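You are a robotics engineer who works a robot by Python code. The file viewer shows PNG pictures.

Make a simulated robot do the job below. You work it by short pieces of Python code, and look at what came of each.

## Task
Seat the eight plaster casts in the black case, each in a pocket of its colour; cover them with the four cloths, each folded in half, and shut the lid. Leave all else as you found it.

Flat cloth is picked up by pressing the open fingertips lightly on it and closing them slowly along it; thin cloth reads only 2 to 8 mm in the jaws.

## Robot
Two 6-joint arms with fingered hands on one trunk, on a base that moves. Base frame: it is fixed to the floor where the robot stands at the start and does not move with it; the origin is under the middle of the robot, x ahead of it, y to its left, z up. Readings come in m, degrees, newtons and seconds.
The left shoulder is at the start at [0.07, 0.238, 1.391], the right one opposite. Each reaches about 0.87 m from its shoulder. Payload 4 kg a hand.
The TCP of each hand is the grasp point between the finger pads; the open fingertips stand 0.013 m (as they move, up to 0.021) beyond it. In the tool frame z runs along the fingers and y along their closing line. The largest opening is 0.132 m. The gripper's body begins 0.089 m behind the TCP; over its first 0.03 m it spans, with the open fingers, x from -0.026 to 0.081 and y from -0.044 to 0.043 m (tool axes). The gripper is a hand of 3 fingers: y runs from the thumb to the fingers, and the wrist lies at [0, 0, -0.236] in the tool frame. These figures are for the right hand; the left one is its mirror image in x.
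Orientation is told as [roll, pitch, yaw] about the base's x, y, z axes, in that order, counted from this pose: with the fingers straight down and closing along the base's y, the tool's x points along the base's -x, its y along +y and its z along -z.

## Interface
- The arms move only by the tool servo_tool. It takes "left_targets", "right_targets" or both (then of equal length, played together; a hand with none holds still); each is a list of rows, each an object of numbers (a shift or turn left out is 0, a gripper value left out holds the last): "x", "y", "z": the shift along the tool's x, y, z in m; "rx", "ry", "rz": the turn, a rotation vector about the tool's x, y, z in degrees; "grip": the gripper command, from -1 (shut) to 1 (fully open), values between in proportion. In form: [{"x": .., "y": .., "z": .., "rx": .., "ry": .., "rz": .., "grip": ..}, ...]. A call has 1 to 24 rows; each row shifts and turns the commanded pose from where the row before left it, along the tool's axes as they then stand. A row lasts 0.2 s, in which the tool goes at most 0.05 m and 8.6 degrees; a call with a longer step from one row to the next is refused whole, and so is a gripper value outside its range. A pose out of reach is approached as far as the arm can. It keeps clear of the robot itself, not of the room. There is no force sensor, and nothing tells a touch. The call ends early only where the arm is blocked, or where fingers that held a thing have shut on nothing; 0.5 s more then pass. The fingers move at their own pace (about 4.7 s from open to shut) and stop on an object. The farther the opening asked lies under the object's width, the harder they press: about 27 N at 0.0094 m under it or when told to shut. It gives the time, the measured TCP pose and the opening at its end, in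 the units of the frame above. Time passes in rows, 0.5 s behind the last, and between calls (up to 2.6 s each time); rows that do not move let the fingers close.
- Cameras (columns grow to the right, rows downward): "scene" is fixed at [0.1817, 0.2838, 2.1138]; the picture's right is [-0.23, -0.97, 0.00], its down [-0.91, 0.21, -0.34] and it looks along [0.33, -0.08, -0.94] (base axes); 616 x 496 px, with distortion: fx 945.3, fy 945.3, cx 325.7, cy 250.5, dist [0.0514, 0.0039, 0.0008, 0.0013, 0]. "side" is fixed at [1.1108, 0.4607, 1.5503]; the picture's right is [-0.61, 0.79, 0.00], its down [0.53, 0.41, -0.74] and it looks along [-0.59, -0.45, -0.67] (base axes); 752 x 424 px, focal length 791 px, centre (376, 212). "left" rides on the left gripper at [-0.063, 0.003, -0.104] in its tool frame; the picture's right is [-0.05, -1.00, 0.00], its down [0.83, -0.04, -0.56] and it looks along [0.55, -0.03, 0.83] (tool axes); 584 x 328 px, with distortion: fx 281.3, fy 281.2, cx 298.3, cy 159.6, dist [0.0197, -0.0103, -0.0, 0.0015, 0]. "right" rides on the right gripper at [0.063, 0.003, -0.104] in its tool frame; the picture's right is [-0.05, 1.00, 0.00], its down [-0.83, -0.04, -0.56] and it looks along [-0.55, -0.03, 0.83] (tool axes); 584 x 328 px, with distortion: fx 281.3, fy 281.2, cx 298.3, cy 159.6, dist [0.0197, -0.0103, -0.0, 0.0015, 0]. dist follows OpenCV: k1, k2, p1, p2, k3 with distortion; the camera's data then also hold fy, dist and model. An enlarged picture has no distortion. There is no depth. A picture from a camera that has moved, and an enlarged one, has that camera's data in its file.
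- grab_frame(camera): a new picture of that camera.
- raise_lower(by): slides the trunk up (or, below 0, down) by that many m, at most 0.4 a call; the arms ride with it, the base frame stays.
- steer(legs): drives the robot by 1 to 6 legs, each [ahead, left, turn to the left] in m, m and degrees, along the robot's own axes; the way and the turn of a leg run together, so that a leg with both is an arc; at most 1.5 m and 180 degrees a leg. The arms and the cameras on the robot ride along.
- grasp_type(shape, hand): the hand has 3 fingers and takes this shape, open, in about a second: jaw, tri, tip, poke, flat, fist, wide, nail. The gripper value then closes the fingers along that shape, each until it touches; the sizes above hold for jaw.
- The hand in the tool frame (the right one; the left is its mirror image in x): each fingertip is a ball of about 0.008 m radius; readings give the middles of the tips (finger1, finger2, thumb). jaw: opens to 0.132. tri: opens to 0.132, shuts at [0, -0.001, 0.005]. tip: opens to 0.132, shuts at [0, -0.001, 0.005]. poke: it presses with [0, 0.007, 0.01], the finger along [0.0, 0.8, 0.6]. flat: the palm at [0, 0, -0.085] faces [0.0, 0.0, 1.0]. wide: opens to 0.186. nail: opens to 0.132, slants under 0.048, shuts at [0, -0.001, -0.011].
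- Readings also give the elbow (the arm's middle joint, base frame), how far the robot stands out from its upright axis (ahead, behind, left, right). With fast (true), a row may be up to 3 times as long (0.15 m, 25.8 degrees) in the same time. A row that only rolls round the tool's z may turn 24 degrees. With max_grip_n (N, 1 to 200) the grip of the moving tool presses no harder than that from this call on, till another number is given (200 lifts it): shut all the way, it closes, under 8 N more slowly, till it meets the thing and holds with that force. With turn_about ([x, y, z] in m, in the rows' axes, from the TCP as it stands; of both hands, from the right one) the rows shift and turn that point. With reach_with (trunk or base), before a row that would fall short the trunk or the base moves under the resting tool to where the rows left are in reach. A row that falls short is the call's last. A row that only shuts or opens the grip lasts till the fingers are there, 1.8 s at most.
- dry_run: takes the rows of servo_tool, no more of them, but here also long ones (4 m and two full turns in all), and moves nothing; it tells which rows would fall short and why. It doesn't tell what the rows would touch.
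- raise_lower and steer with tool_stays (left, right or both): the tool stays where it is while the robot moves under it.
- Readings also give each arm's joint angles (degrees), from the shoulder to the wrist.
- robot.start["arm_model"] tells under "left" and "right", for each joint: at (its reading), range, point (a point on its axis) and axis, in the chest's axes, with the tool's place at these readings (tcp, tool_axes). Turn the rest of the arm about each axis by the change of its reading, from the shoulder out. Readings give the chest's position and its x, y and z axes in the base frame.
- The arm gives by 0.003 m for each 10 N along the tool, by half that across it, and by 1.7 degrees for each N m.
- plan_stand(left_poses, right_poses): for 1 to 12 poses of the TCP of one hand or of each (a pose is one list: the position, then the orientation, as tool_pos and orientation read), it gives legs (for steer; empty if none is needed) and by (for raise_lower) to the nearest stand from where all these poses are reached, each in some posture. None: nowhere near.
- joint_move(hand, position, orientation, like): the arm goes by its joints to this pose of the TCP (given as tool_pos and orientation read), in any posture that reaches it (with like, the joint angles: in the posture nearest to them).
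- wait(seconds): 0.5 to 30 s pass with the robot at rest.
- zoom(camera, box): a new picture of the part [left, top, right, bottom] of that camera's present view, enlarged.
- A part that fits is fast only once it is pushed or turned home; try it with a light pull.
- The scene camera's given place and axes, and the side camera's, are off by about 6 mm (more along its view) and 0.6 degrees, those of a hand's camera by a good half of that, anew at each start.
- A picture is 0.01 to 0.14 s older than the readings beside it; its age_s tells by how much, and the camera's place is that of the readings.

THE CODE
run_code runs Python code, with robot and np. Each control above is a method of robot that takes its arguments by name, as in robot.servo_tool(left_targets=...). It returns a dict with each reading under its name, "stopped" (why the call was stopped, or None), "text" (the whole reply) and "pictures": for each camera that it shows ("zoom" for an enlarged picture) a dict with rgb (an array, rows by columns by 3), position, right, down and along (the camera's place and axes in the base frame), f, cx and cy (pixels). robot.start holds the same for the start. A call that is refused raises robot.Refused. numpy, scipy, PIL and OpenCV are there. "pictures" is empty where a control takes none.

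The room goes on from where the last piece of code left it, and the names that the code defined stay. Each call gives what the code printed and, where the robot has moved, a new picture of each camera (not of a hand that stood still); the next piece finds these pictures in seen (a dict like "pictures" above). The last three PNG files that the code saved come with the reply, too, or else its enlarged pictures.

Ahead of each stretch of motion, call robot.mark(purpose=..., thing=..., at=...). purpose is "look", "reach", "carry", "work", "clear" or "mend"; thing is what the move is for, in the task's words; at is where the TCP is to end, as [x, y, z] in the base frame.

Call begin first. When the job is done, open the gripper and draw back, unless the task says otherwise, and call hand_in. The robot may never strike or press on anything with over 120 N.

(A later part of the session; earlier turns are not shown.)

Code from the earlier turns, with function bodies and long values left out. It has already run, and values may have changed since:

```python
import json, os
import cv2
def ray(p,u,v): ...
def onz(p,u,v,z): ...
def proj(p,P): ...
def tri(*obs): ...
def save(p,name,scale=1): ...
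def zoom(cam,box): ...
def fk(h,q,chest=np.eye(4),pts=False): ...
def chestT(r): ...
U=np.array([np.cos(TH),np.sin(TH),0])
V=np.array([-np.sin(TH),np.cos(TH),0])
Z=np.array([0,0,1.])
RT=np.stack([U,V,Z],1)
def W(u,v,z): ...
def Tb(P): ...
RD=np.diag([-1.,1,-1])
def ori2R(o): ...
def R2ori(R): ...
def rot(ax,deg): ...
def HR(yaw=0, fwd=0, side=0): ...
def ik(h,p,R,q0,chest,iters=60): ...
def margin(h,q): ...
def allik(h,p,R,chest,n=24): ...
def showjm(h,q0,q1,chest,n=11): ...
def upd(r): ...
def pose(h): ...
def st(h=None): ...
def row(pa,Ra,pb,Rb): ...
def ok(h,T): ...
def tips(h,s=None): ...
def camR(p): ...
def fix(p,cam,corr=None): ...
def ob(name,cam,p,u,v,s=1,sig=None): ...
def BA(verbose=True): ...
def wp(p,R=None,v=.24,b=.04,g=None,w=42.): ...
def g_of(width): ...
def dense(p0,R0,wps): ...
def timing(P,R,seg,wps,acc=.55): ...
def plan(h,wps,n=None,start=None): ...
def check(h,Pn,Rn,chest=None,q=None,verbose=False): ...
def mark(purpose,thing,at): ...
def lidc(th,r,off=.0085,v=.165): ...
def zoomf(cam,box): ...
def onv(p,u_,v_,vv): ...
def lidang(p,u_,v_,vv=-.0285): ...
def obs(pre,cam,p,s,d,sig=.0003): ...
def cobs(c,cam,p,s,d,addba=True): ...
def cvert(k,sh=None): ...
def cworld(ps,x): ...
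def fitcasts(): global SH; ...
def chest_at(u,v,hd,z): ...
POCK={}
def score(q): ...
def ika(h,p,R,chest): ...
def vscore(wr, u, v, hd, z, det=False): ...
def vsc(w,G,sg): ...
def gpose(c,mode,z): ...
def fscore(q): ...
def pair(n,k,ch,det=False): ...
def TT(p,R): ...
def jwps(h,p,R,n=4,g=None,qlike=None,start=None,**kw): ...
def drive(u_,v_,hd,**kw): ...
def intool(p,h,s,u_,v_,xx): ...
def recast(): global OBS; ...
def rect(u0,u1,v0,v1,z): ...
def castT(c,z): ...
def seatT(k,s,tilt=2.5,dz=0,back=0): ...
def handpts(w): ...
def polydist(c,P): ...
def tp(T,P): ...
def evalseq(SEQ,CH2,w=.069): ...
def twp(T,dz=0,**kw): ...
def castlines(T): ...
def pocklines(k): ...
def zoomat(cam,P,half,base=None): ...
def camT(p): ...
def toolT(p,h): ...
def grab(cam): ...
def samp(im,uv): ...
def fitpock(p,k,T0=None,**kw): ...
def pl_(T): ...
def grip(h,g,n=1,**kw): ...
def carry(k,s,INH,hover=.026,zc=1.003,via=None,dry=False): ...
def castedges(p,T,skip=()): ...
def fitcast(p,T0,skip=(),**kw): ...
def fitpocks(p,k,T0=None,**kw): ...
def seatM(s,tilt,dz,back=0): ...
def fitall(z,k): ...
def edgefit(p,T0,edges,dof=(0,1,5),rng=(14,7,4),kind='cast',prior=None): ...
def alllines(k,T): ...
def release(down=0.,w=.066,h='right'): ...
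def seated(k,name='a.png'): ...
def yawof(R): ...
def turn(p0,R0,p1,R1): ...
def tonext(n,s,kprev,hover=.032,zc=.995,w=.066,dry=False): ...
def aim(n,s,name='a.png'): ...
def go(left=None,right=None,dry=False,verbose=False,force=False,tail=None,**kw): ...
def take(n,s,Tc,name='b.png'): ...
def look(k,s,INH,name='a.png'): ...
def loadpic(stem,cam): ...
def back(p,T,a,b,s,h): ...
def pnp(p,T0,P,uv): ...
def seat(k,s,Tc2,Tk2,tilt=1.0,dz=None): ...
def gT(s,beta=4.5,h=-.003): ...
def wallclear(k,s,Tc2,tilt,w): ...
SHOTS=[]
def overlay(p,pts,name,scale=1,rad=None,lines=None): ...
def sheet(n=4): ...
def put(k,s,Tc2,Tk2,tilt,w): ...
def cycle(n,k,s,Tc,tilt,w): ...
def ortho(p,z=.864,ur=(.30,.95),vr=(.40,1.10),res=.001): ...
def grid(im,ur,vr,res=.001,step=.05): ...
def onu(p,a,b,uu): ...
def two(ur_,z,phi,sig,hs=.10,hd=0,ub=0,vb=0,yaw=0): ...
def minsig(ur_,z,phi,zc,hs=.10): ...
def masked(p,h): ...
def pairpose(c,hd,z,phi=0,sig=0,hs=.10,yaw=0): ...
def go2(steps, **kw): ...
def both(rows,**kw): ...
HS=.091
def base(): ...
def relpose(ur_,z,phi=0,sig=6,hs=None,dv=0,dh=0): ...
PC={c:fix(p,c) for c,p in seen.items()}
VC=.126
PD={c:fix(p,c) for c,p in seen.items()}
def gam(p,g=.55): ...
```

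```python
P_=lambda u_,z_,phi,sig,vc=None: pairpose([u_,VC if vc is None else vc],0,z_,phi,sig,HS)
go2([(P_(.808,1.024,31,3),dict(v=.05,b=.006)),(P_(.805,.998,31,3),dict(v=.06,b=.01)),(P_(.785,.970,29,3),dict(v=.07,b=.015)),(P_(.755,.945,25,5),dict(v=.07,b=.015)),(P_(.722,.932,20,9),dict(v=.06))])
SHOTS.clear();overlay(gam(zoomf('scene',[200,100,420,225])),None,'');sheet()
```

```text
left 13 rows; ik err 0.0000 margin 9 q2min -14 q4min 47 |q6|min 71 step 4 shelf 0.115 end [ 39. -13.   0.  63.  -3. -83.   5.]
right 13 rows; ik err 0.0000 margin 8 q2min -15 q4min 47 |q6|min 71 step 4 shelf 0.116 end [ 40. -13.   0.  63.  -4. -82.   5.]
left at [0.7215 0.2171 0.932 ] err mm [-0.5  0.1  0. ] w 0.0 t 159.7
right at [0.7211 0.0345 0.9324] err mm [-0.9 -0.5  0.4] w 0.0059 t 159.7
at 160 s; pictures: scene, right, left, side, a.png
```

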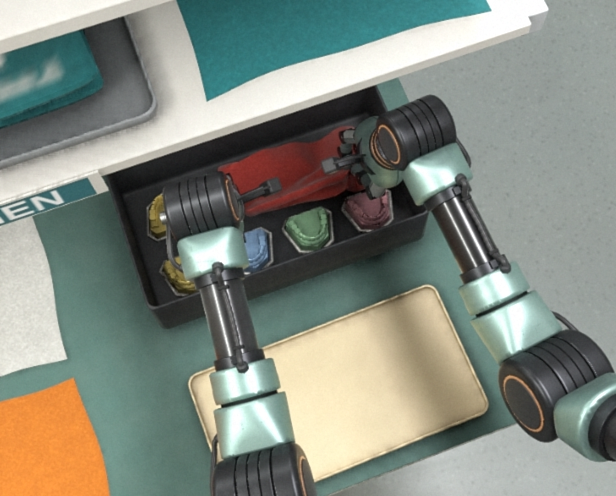

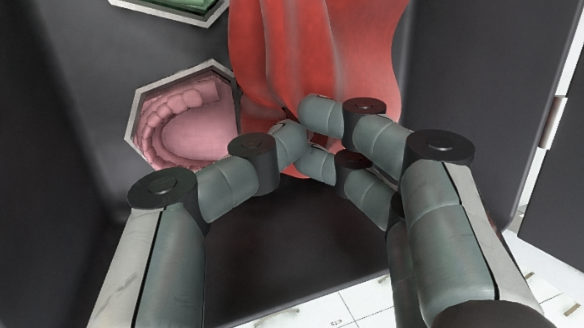

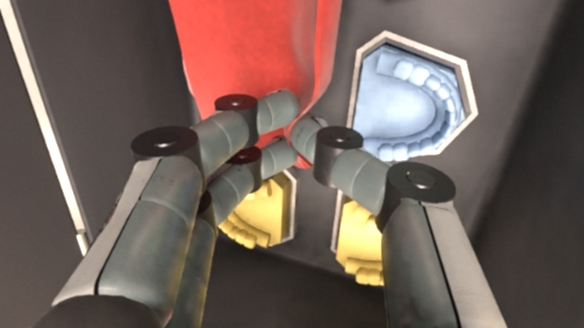

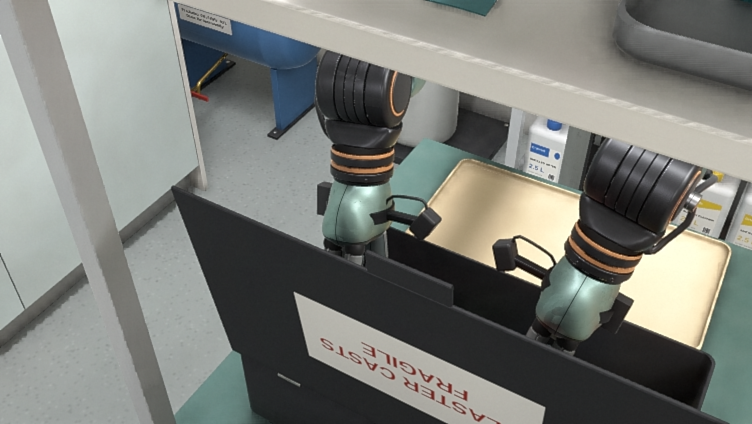

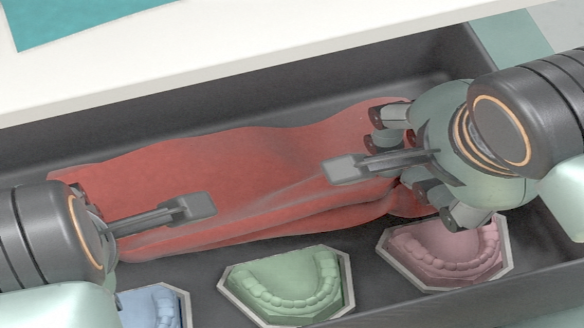

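```python
PE={c:fix(p,c) for c,p in seen.items()}
ur,vr=(.60,.85),(-.04,.37)
def caseview(name='a.png',z=.90,extra=None):
    a=zoomf('scene',[110,110,290,310]);b=zoomf('scene',[255,85,435,285])
    A=ortho(gam(a,.7),z,ur,vr,.0004);B=ortho(gam(b,.7),z,ur,vr,.0004);m=A.max(-1)==0;m[:,A.shape[1]//2:]=True;m&=B.max(-1)>0;A[m]=B[m]
    A=grid(A,ur,vr,.0004)
    for k_ in POCK:
        P=Tb(castlines(castT(POCK[k_],.885))[0]);cv2.polylines(A,[np.c_[(vr[1]-P[:,1])/.0004,(ur[1]-P[:,0])/.0004].astype(np.int32)],False,(0,255,255),1)
    save(A,name)
caseview()
```

```text
at 160 s; pictures: a.png
```

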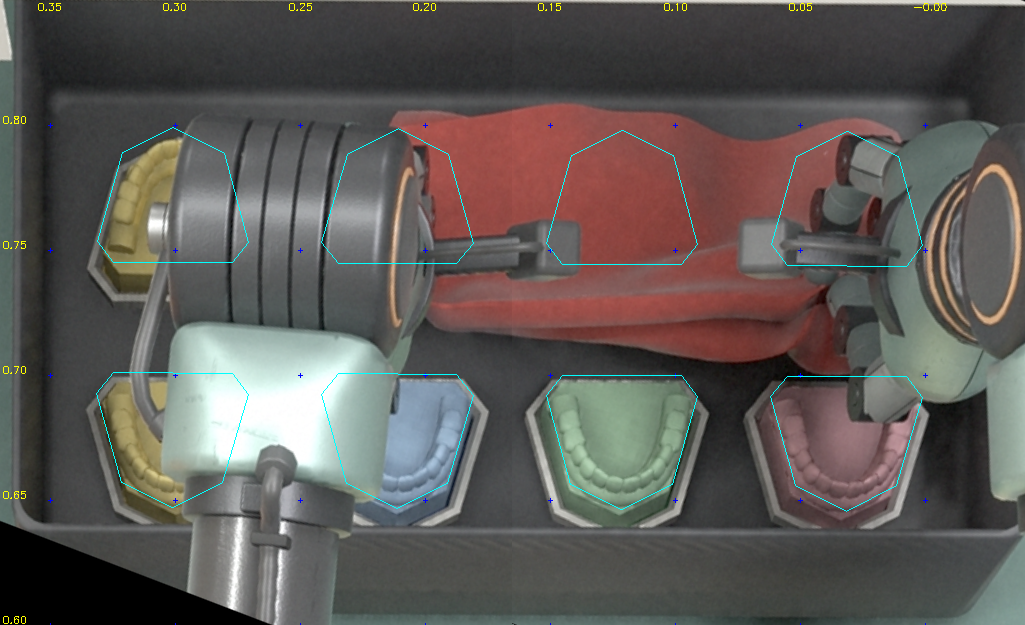

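```python
go2([(P_(.714,.924,21,10),dict(v=.04))])
mark('clear','the red cloth',W(.70,VC,1.0))
both([dict(grip=g_of(.036))]*1);st()
caseview()
```

```text
left 2 rows; ik err 0.0000 margin 10 q2min -13 q4min 65 |q6|min 82 step 1 shelf 0.209 end [ 37. -12.   0.  66.  -2. -82.   4.]
right 2 rows; ik err 0.0000 margin 10 q2min -13 q4min 64 |q6|min 81 step 1 shelf 0.209 end [ 37. -13.   0.  66.  -3. -81.   4.]
left at [0.7143 0.2168 0.9245] err mm [ 0.3 -0.2  0.5] w 0.0 t 160.5
right at [0.714  0.0348 0.9243] err mm [-0.  -0.2  0.3] w 0.0059 t 160.5
left T [0.7143 0.2168 0.9248] ori [21.0, -9.3, -86.4] w 0.0374 q [36.4, -12.9, 0.0, 67.3, -2.6, -82.5, 3.9]
right T [0.7139 0.0349 0.9245] ori [21.1, 9.4, -78.9] w 0.0352 q [36.4, -13.0, 0.0, 67.1, -2.3, -82.3, 3.3]
t 161.7 base [0.0227, 0.1289, 7.2] chest [0.0253, 0.1306, 1.3299]
at 162 s; pictures: scene, right, left, side, a.png
```

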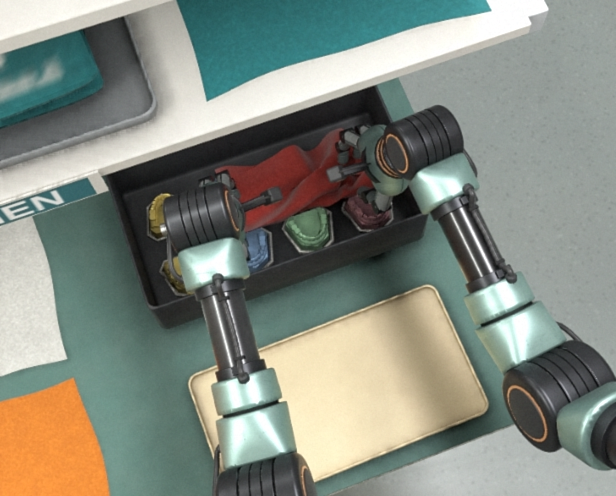

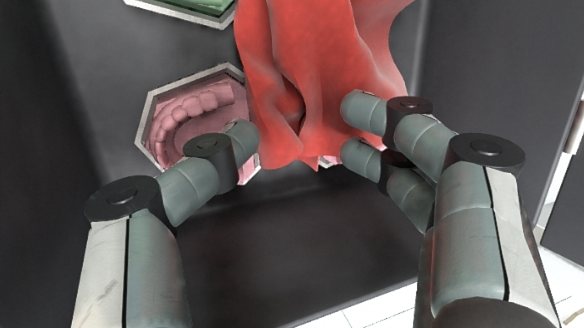

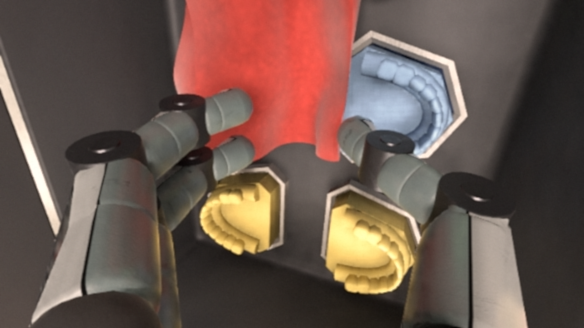

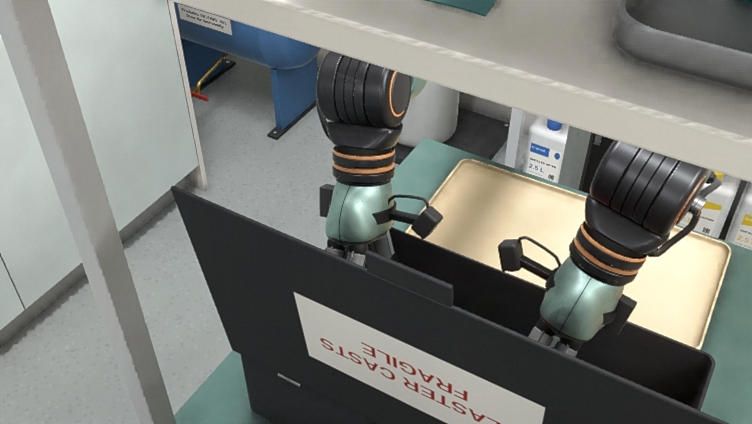

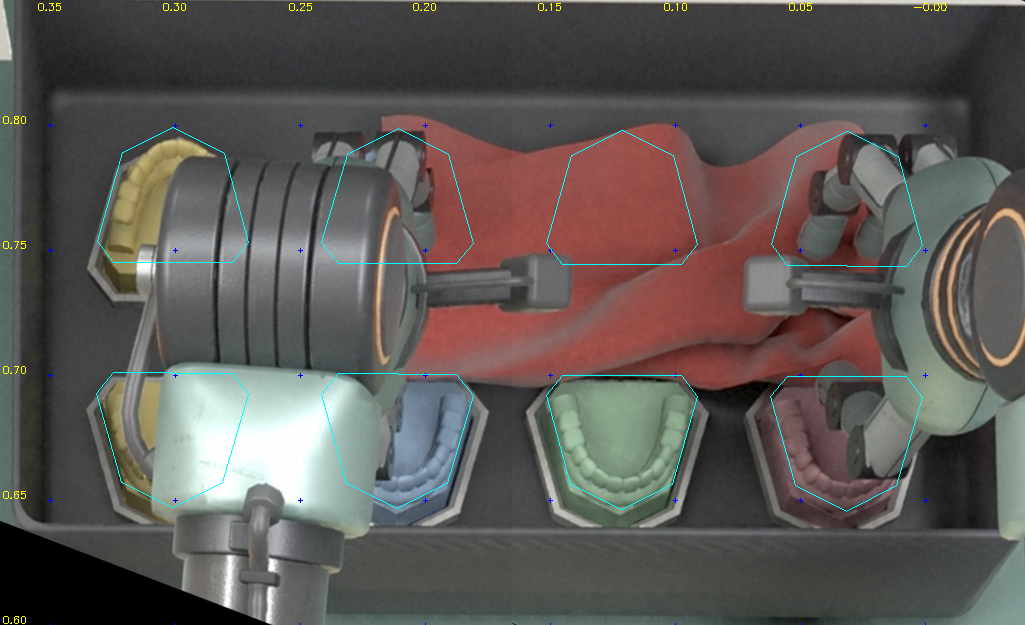

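```python
go2([(P_(.712,.96,18,10),dict(v=.1,b=.015)),(P_(.685,1.012,4,4),dict(g=g_of(.052)))])
caseview('b.png')
SHOTS.clear();overlay(gam(zoomf('right',[220,0,520,168])),None,'');overlay(zoomf('left',[70,0,370,168]),None,'');sheet()
```

```text
left 6 rows; ik err 0.0000 margin 8 q2min -15 q4min 60 |q6|min 85 step 7 shelf 0.108 end [  51.  -15.    0.   60.   -6. -107.    9.]
right 6 rows; ik err 0.0000 margin 8 q2min -15 q4min 59 |q6|min 84 step 7 shelf 0.108 end [  51.  -15.    0.   59.   -7. -107.    9.]
left at [0.6848 0.217  1.0118] err mm [-0.2 -0.  -0.2] w 0.0522 t 163.4
right at [0.6845 0.0349 1.0117] err mm [-0.5 -0.1 -0.3] w 0.0514 t 163.4
at 163 s; pictures: scene, right, left, side, b.png, a.png
```

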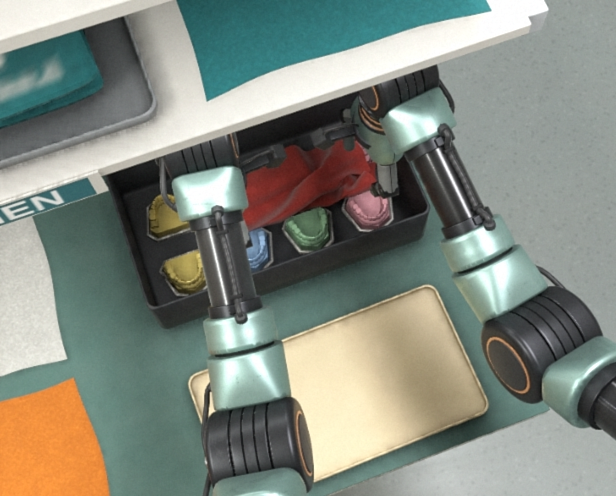

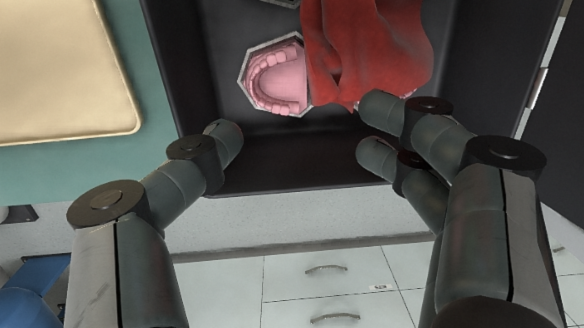

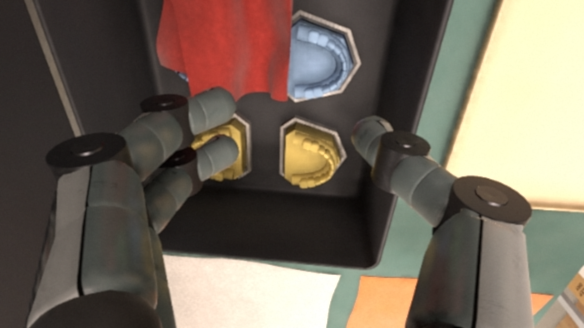

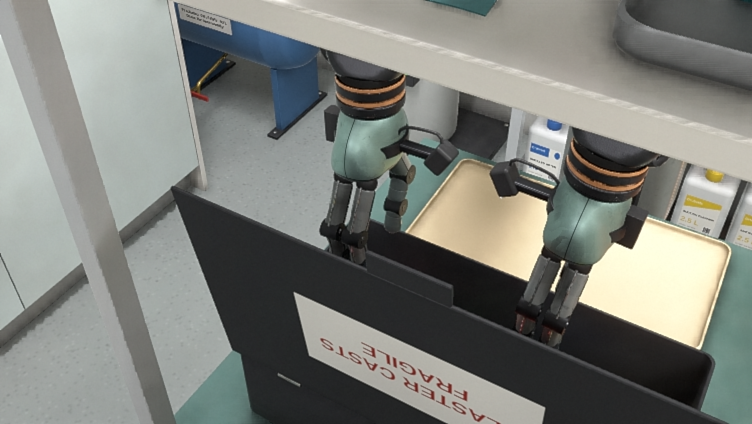

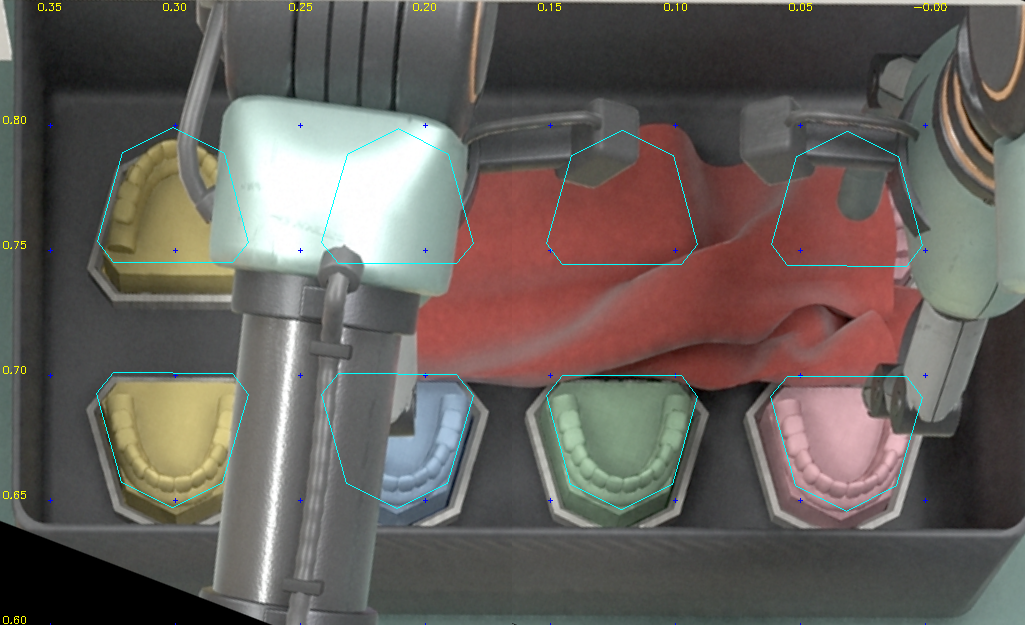

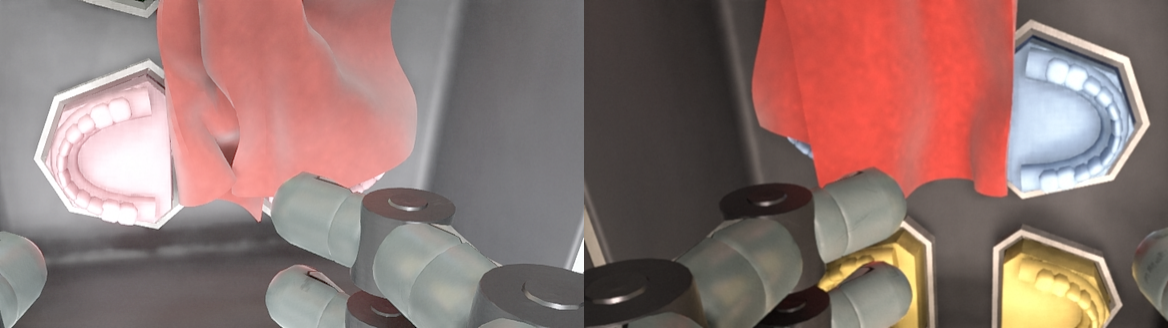

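```python
PF={c:fix(p,c) for c,p in seen.items()}
a=gam(zoomf('right',[285,30,445,120]),.6);b=gam(zoomf('scene',[305,140,395,205]),.6)
save(np.hstack([cv2.resize(a['rgb'],(890,500),interpolation=cv2.INTER_CUBIC),b['rgb']]),'a.png')
for uv in((355,112),(340,100),(317,105),(433,72),(400,97)): print(uv,Tb(onz(PF['right'],*uv,.875)).round(3),Tb(onz(PF['right'],*uv,.9)).round(3))
for uv in((157,55),(190,95),(288,100),(178,70)): print(uv,Tb(onz(PF['left'],*uv,.89)).round(3))
```

```text
(355, 112) [ 0.743 -0.008  0.875] [0.737 0.002 0.9  ]
(340, 100) [0.729 0.005 0.875] [0.724 0.013 0.9  ]
(317, 105) [0.707 0.002 0.875] [0.704 0.011 0.9  ]
(433, 72) [0.811 0.024 0.875] [0.798 0.031 0.9  ]
(400, 97) [0.784 0.004 0.875] [0.774 0.012 0.9  ]
(157, 55) [0.809 0.207 0.89 ]
(190, 95) [0.786 0.239 0.89 ]
(288, 100) [0.7   0.238 0.89 ]
(178, 70) [0.793 0.218 0.89 ]
at 163 s; pictures: a.png
```

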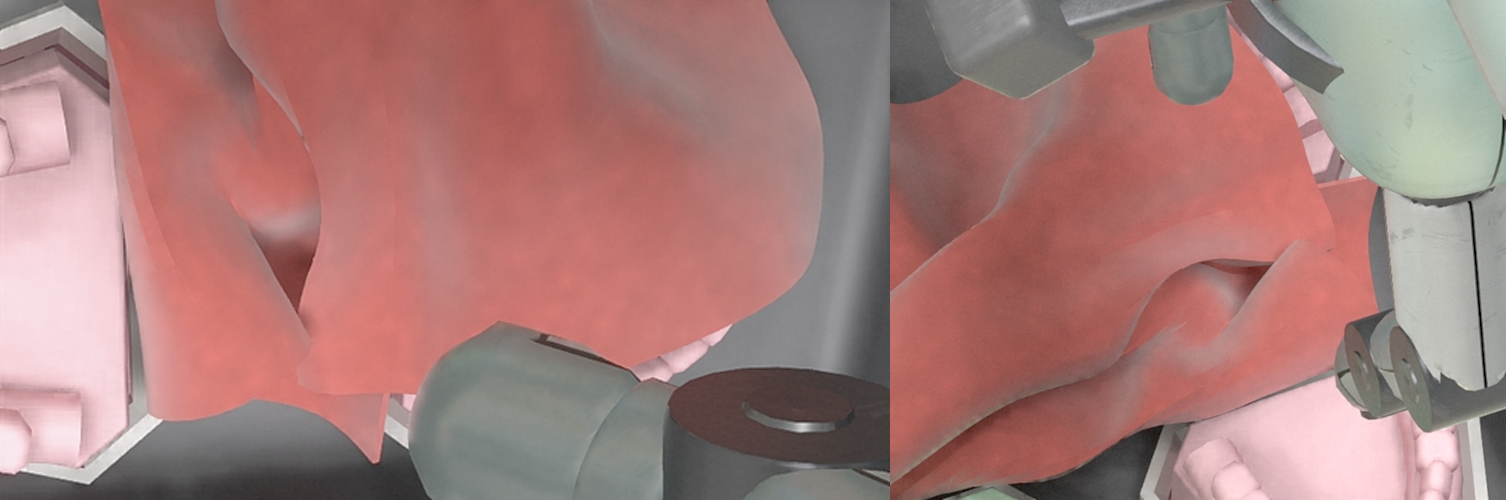

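```python
fs=sorted(os.listdir('pics'),key=lambda f:int(f.split('_')[0]))
cand=[f[:-5] for f in fs if f.endswith('_right.json')][-4:];PG={}
for c_ in cand:
    p=loadpic(c_,'right');T=toolT(p,'right');print(c_,Tb(T[:3,3]).round(3))
    if abs(T[2,3]-.9245)<.002: PG={'right':p,'left':loadpic(c_.replace('right','left'),'left')}
def crop(p,box,s=4,g=.7): return cv2.resize(gam(p,g)['rgb'][box[1]:box[3],box[0]:box[2]],None,fx=s,fy=s,interpolation=cv2.INTER_CUBIC)
save(np.vstack([np.hstack([crop(PG['right'],(230,40,380,180)),crop(PF['right'],(270,0,420,140))]),np.hstack([crop(PG['left'],(220,60,370,170)),crop(PF['left'],(170,10,320,120))])]),'a.png')
```

```text
342_right [0.794 0.035 1.032]
348_right [0.721 0.035 0.932]
356_right [0.714 0.035 0.924]
363_right [0.685 0.035 1.012]
at 163 s; pictures: a.png
```

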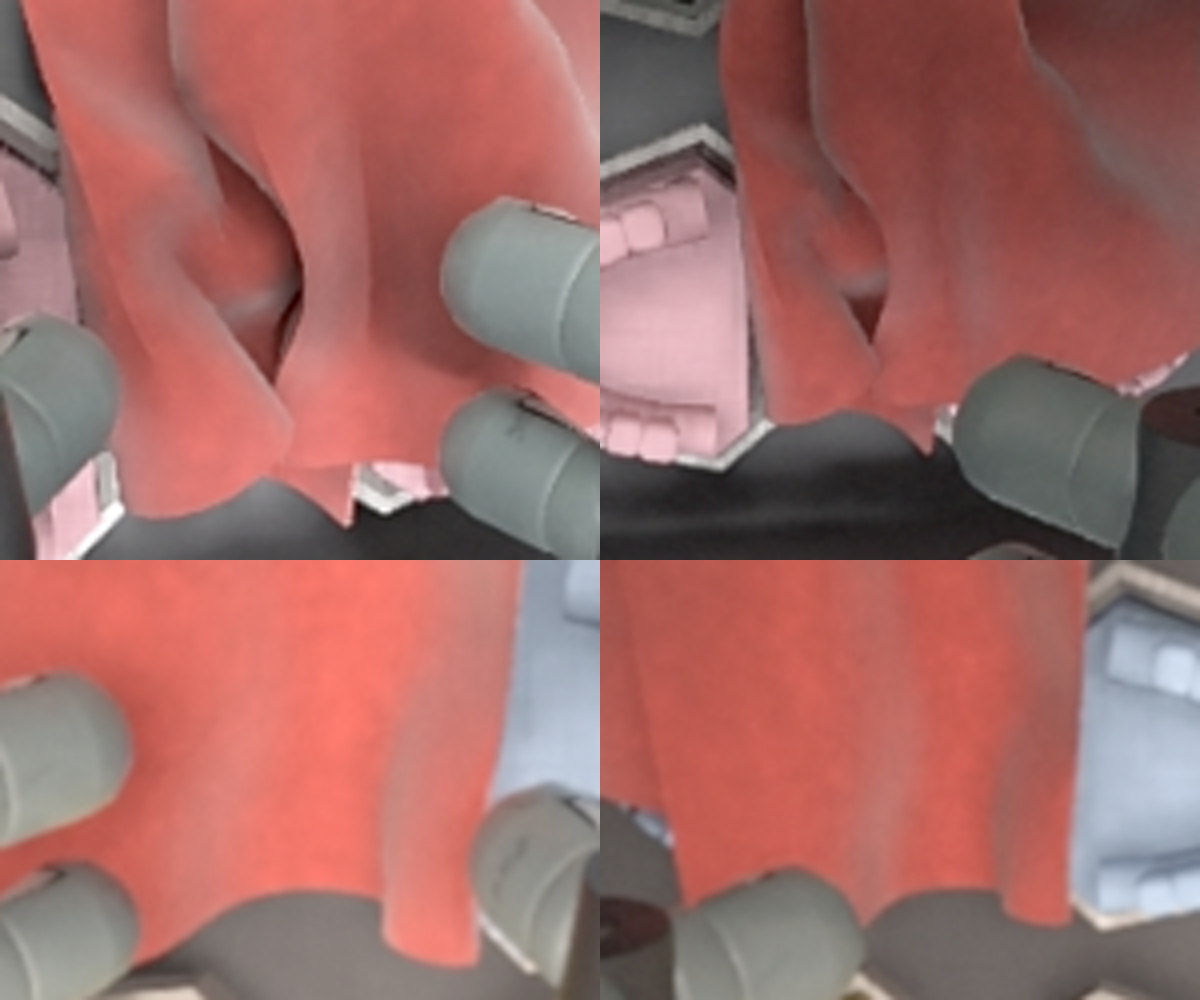

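```python
def c2(box,a,b,ox=0,oy=0,s=4): return box[0]+(a-ox+.5)/s-.5,box[1]+(b-oy+.5)/s-.5
for nm,a,b in(('corner',(348,527),(929,456)),('pleat bottom',(276,388),(873,346)),('lip',(300,275),(886,268)),('lipknee',(185,100),(816,135)),('ridge end',(275,466),(868,400)),('crease end',(125,512),(772,420)),('valley',(222,225),(845,235))):
    X_,e=tri((PG['right'],*c2((230,40),*a)),(PF['right'],*c2((270,0),*b,600)));print(nm,Tb(X_).round(3),e)
for nm,a,b in(('L crease out',(474,965),(1068,926)),('L crease in',(385,940),(1004,912)),('L sag',(320,890),(945,888))):
    X_,e=tri((PG['left'],*c2((220,60),*a,0,560)),(PF['left'],*c2((170,10),*b,600,560)));print(nm,Tb(X_).round(3),e)
```

```text
corner [ 0.738 -0.006  0.883] [0.0002, 0.0002]
pleat bottom [0.723 0.024 0.895] [0.0005, 0.0005]
lip [0.723 0.042 0.906] [0.0007, 0.0007]
lipknee [0.71  0.065 0.907] [0.0004, 0.0004]
ridge end [0.722 0.013 0.895] [0.0004, 0.0004]
crease end [0.702 0.006 0.886] [0.0004, 0.0004]
valley [0.717 0.047 0.894] [0.001, 0.001]
L crease out [0.703 0.241 0.882] [0.0002, 0.0002]
L crease in [0.716 0.238 0.885] [0.0002, 0.0002]
L sag [0.733 0.239 0.868] [0.0001, 0.0001]
at 163 s; pictures: none, as the robot has not moved
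```

```python
mark('mend','the red cloth',W(.718,.128,.90))
drive(.112,.127,0)
def hp(h,u_,v_,z_,phi,sig,yaw=0):
    sg=1 if h=='left' else -1
    return W(u_,v_,z_),rot(V,-phi)@rot(U,-sg*sig)@rot(Z,-90+yaw)@RT@RD
go(left=[wp(*hp('left',.722,.219,.975,-4,7),g=g_of(.026)),wp(*hp('left',.716,.219,.925,-9,3),v=.1)],right=[wp(*hp('right',.725,.042,.975,0,9),g=g_of(.032)),wp(*hp('right',.722,.042,.935,0,7),v=.1)],dry=True)
```

```text
leg [0.0733, 0.002, 0.0] now [0.1102 0.127 ] -0.2 t 165.1
left 5 rows; ik err 0.0000 margin 5 q2min -14 q4min 45 |q6|min 104 step 6 shelf 0.120 end [  51.  -13.    0.   45.   -4. -104.   11.]
right 5 rows; ik err 0.0000 margin 7 q2min -15 q4min 61 |q6|min 103 step 3 shelf 0.119 end [  42.  -15.    0.   61.   -4. -103.    9.]
every row is in reach
left fingertips at the last pose, as now bent (base frame): [[0.716, 0.298, 0.916], [0.713, 0.322, 0.915], [0.647, 0.302, 0.927]]
right fingertips at the last pose, as now bent (base frame): [[0.743, 0.149, 0.932], [0.746, 0.125, 0.929], [0.676, 0.128, 0.931]]
at 165 s; pictures: scene, right, left, side
```

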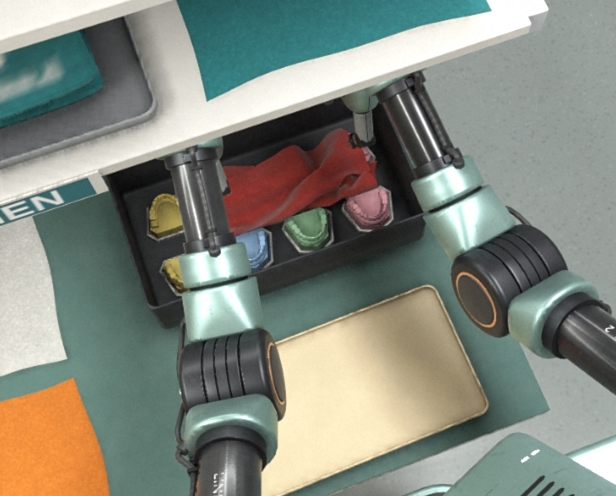

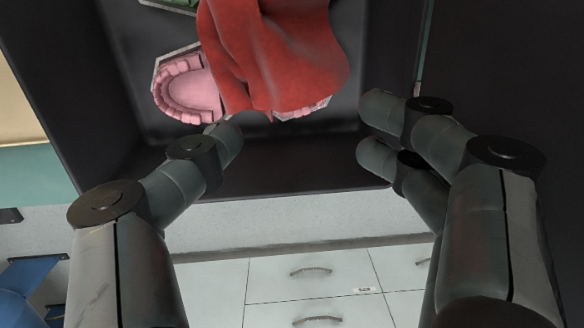

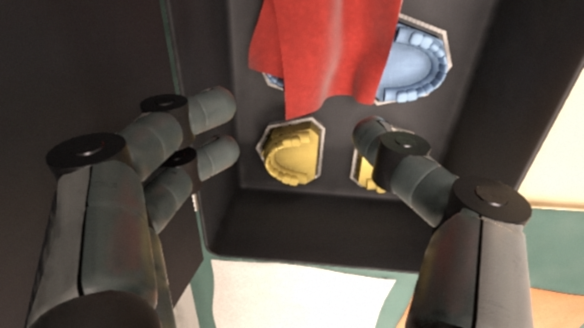

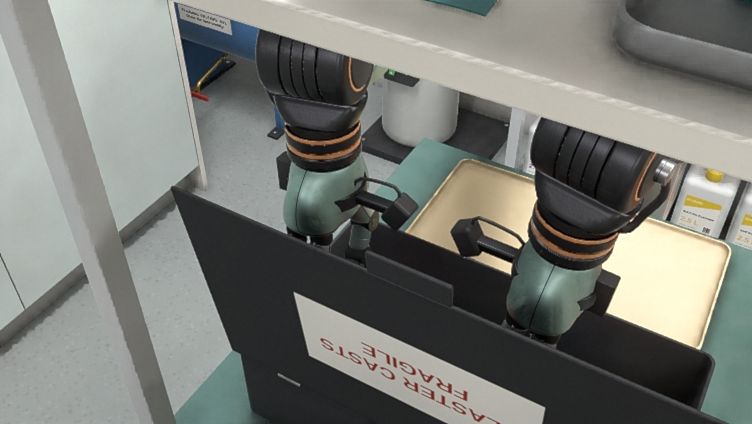

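```python
import inspect
print(st())
```

```text
left T [0.7578 0.2191 1.0113] ori [4.1, -4.2, -83.3] w 0.0522 q [50.1, -15.0, 0.0, 62.2, -6.6, -107.9, 8.7]
right T [0.7575 0.0367 1.0108] ori [4.1, 4.0, -82.7] w 0.0514 q [50.2, -15.3, 0.0, 61.7, -7.0, -107.7, 8.9]
t 165.1 base [0.0934, 0.1398, 7.0] chest [0.0984, 0.1418, 1.3299]
None
at 165 s; pictures: none, as the robot has not moved
```

```python
l=grab('left');r_=grab('right');s=grab('side');sc=grab('scene')
from PIL import Image
im=np.vstack([cv2.resize(gam(l,.7)['rgb'],None,fx=2,fy=2),cv2.resize(gam(r_,.7)['rgb'],None,fx=2,fy=2)])
Image.fromarray(im).save('a.png')
Image.fromarray(cv2.resize(s['rgb'],None,fx=1.5,fy=1.5)).save('b.png')
Image.fromarray(cv2.resize(sc['rgb'],None,fx=1.5,fy=1.5)).save('c.png')
```

```text
at 165 s; pictures: a.png, b.png, c.png
```

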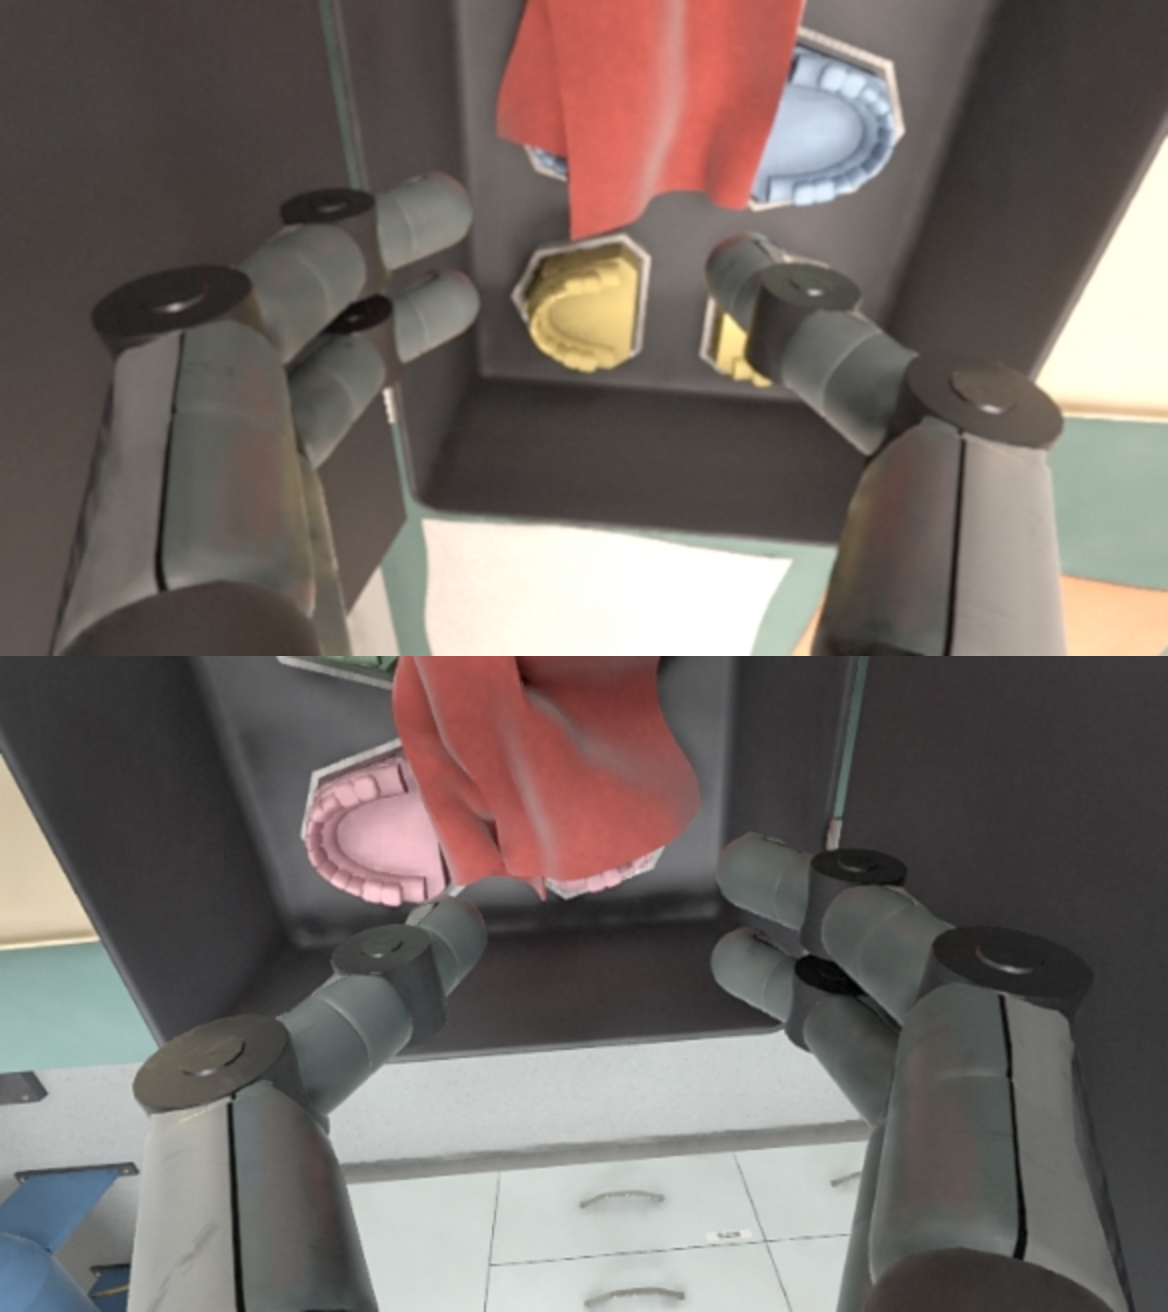

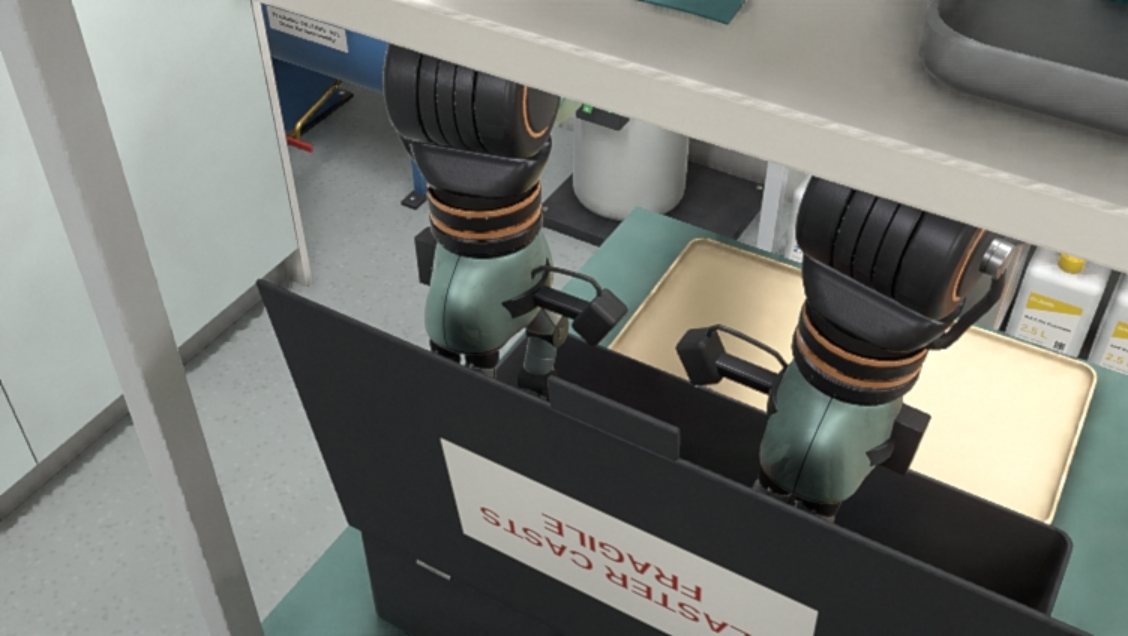

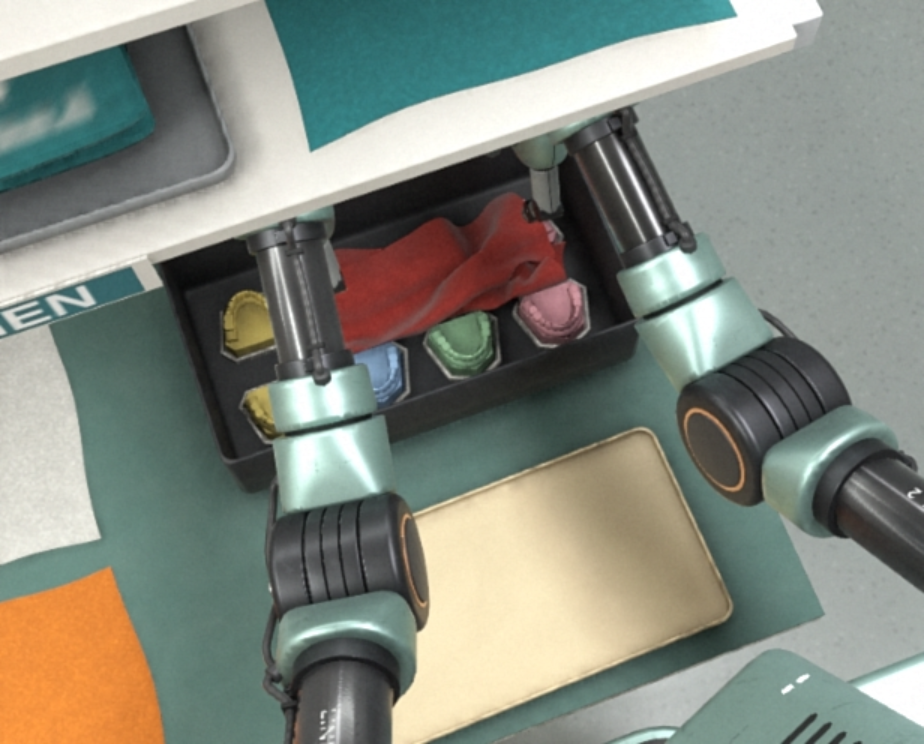

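```python
mark('mend','red cloth',W(.719,.13,.92))
go(left=[wp(*hp('left',.722,.219,.975,-4,7),g=g_of(.026)),wp(*hp('left',.716,.219,.925,-9,3),v=.1)],right=[wp(*hp('right',.725,.042,.975,0,9),g=g_of(.032)),wp(*hp('right',.722,.042,.935,0,7),v=.1)])
print(Tb(tips('left')).round(4));print(Tb(tips('right')).round(4))
l=grab('left');r_=grab('right')
im=np.vstack([cv2.resize(gam(l,.7)['rgb'],None,fx=2,fy=2),cv2.resize(gam(r_,.7)['rgb'],None,fx=2,fy=2)])
Image.fromarray(im).save('a.png')
L1,R1=l,r_
```

```text
left 5 rows; ik err 0.0000 margin 5 q2min -14 q4min 45 |q6|min 104 step 6 shelf 0.120 end [  51.  -13.    0.   45.   -4. -104.   11.]
right 5 rows; ik err 0.0000 margin 7 q2min -15 q4min 61 |q6|min 103 step 3 shelf 0.119 end [  42.  -15.    0.   61.   -4. -103.    9.]
left at [0.7152 0.2189 0.9252] err mm [-0.8 -0.1  0.2] w 0.0263 t 167.2
right at [0.7215 0.0423 0.9351] err mm [-0.5  0.3  0.1] w 0.0329 t 167.2
[[0.7353 0.2075 0.918 ]
 [0.7351 0.2311 0.9159]
 [0.693  0.2186 0.9243]]
[[0.7446 0.0554 0.9311]
 [0.7457 0.0318 0.9277]
 [0.6962 0.0428 0.931 ]]
at 167 s; pictures: scene, right, left, side, a.png
```

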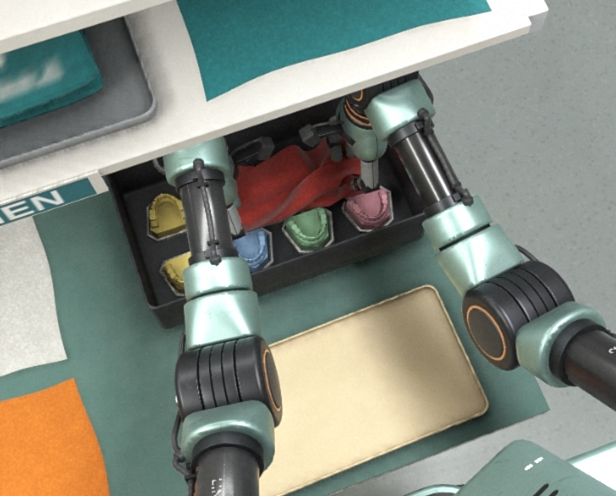

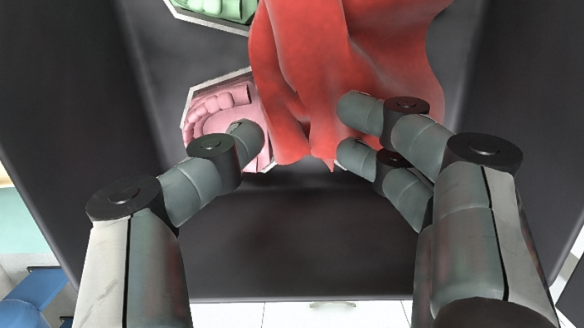

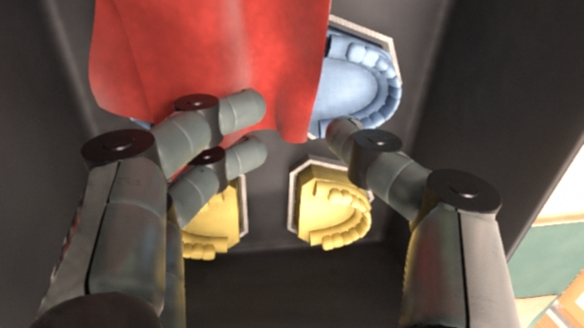

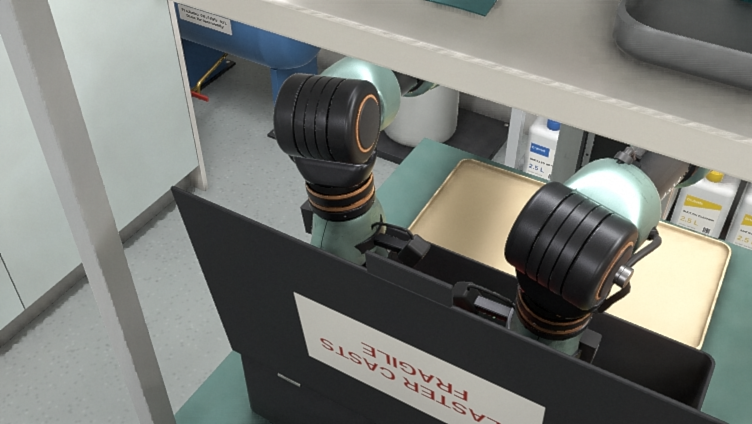

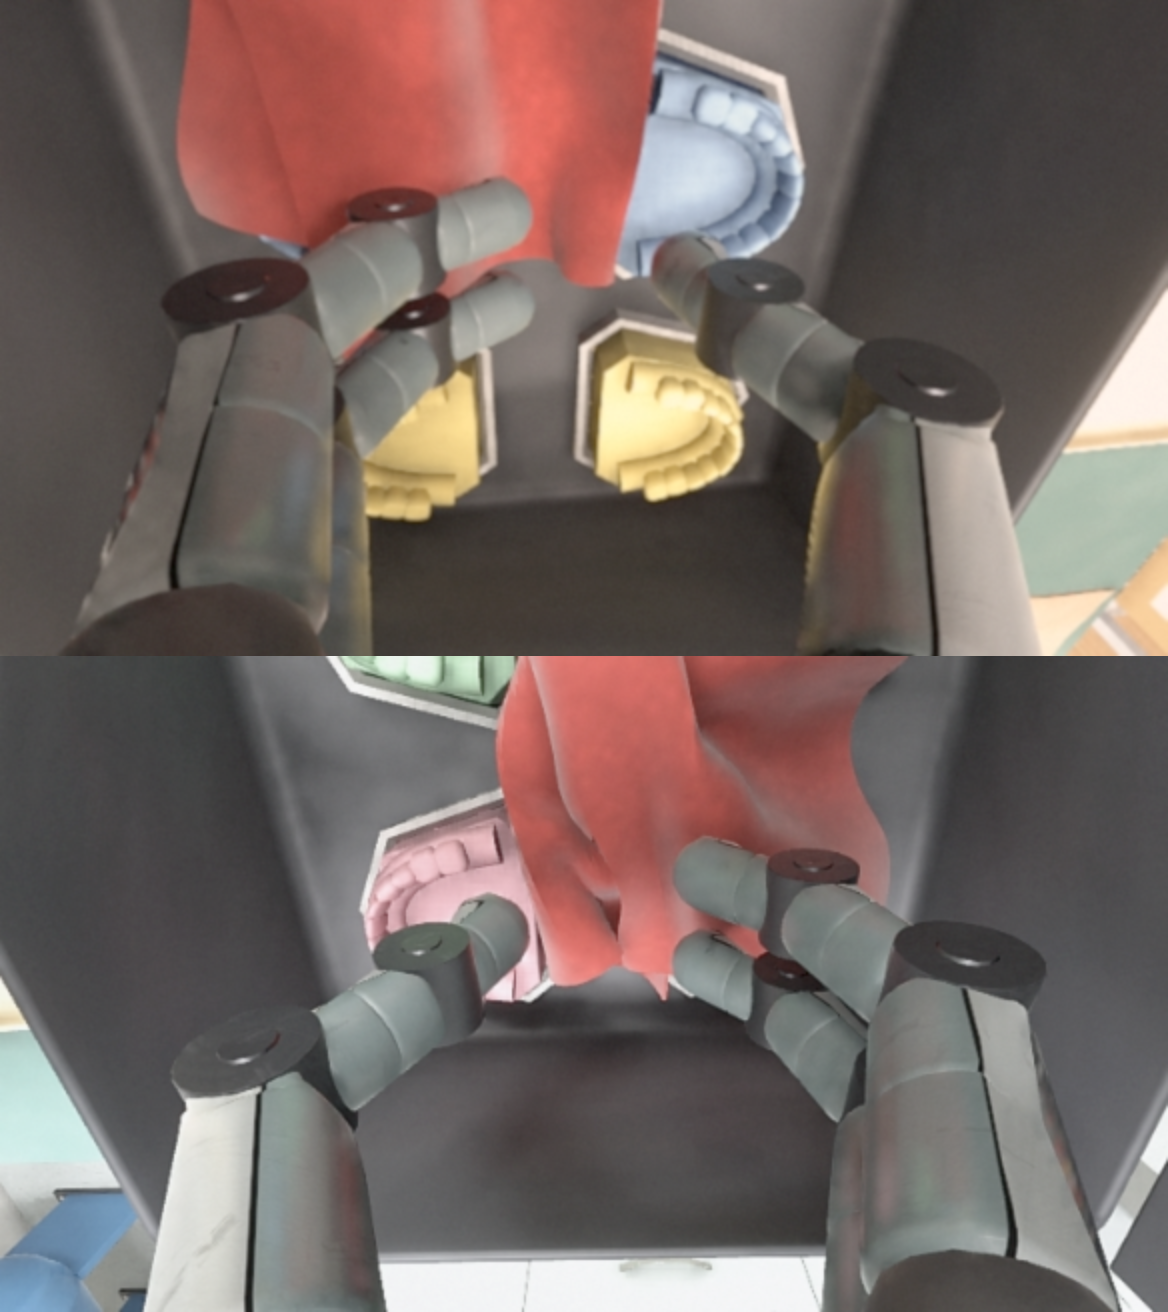

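```python
zl=zoomf('left',[220,40,400,190]);zr=zoomf('right',[220,40,400,190]);zs=zoomf('scene',[215,120,395,280])
def ov(p,pts,col=(0,255,255)):
    im=gam(p,.7)['rgb'].copy()
    for P in pts:
        x=np.ravel(proj(p,np.array(P)));cv2.circle(im,(int(x[0]),int(x[1])),4,col,1)
    return im
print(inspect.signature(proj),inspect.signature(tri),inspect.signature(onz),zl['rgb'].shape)
pts=[W(.70,v_,.885) for v_ in np.arange(.18,.245,.01)]+[W(.71,v_,.888) for v_ in np.arange(.18,.245,.01)]
Image.fromarray(ov(zl,pts)).save('a.png');Image.fromarray(gam(zr,.7)['rgb']).save('b.png');Image.fromarray(gam(zs,.7)['rgb']).save('c.png')
print(Tb(zl['position']),Tb(zr['position']))
```

```text
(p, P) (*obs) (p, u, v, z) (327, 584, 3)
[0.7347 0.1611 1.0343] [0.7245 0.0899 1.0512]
at 167 s; pictures: a.png, b.png, c.png
```

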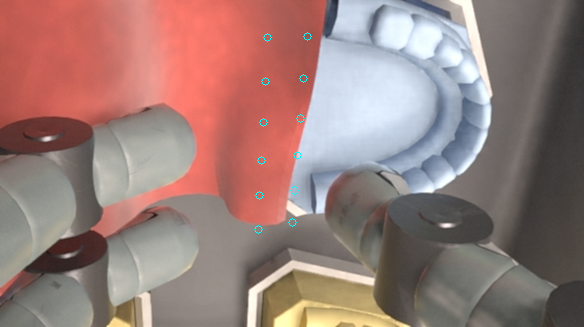

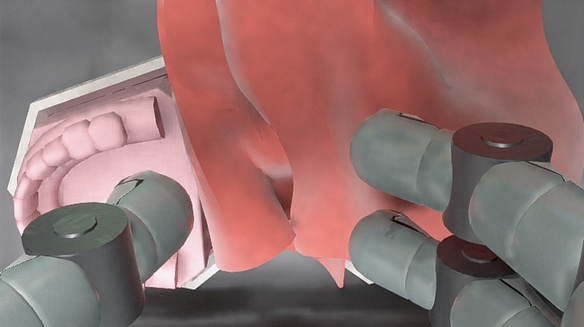

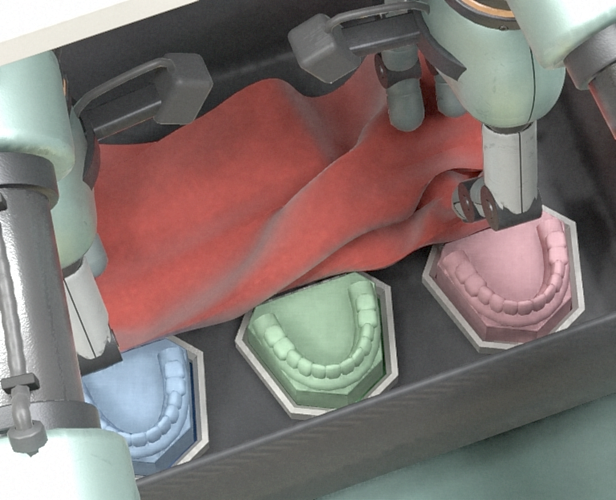

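```python
go(left=[wp(*hp('left',.7145,.210,.912,-9,3),v=.08),wp(*hp('left',.7145,.210,.8955,-9,3),v=.05)],right=[wp(*hp('right',.7225,.042,.909,0,7),v=.07)])
print(Tb(tips('left')).round(4));print(Tb(tips('right')).round(4))
zl=zoomf('left',[220,40,400,190]);zr=zoomf('right',[220,40,400,190])
Image.fromarray(np.vstack([gam(zl,.7)['rgb'],gam(zr,.7)['rgb']])).save('a.png')
```

```text
left 3 rows; ik err 0.0000 margin 9 q2min -14 q4min 37 |q6|min 98 step 3 shelf 0.208 end [ 52. -14.   0.  37.  -4. -98.  12.]
right 3 rows; ik err 0.0000 margin 9 q2min -14 q4min 57 |q6|min 99 step 2 shelf 0.194 end [ 42. -14.   0.  57.  -4. -99.   9.]
left at [0.7153 0.2108 0.9086] err mm [ 0.8  0.8 13.1] w 0.0289 t 168.2
right at [0.7212 0.0425 0.9117] err mm [-1.3  0.5  2.7] w 0.0326 t 168.2
[[0.7352 0.1993 0.901 ]
 [0.7352 0.2229 0.8991]
 [0.6919 0.2107 0.9099]]
[[0.7445 0.0554 0.9078]
 [0.7439 0.031  0.9054]
 [0.697  0.0432 0.9076]]
at 168 s; pictures: scene, right, left, side, a.png
```

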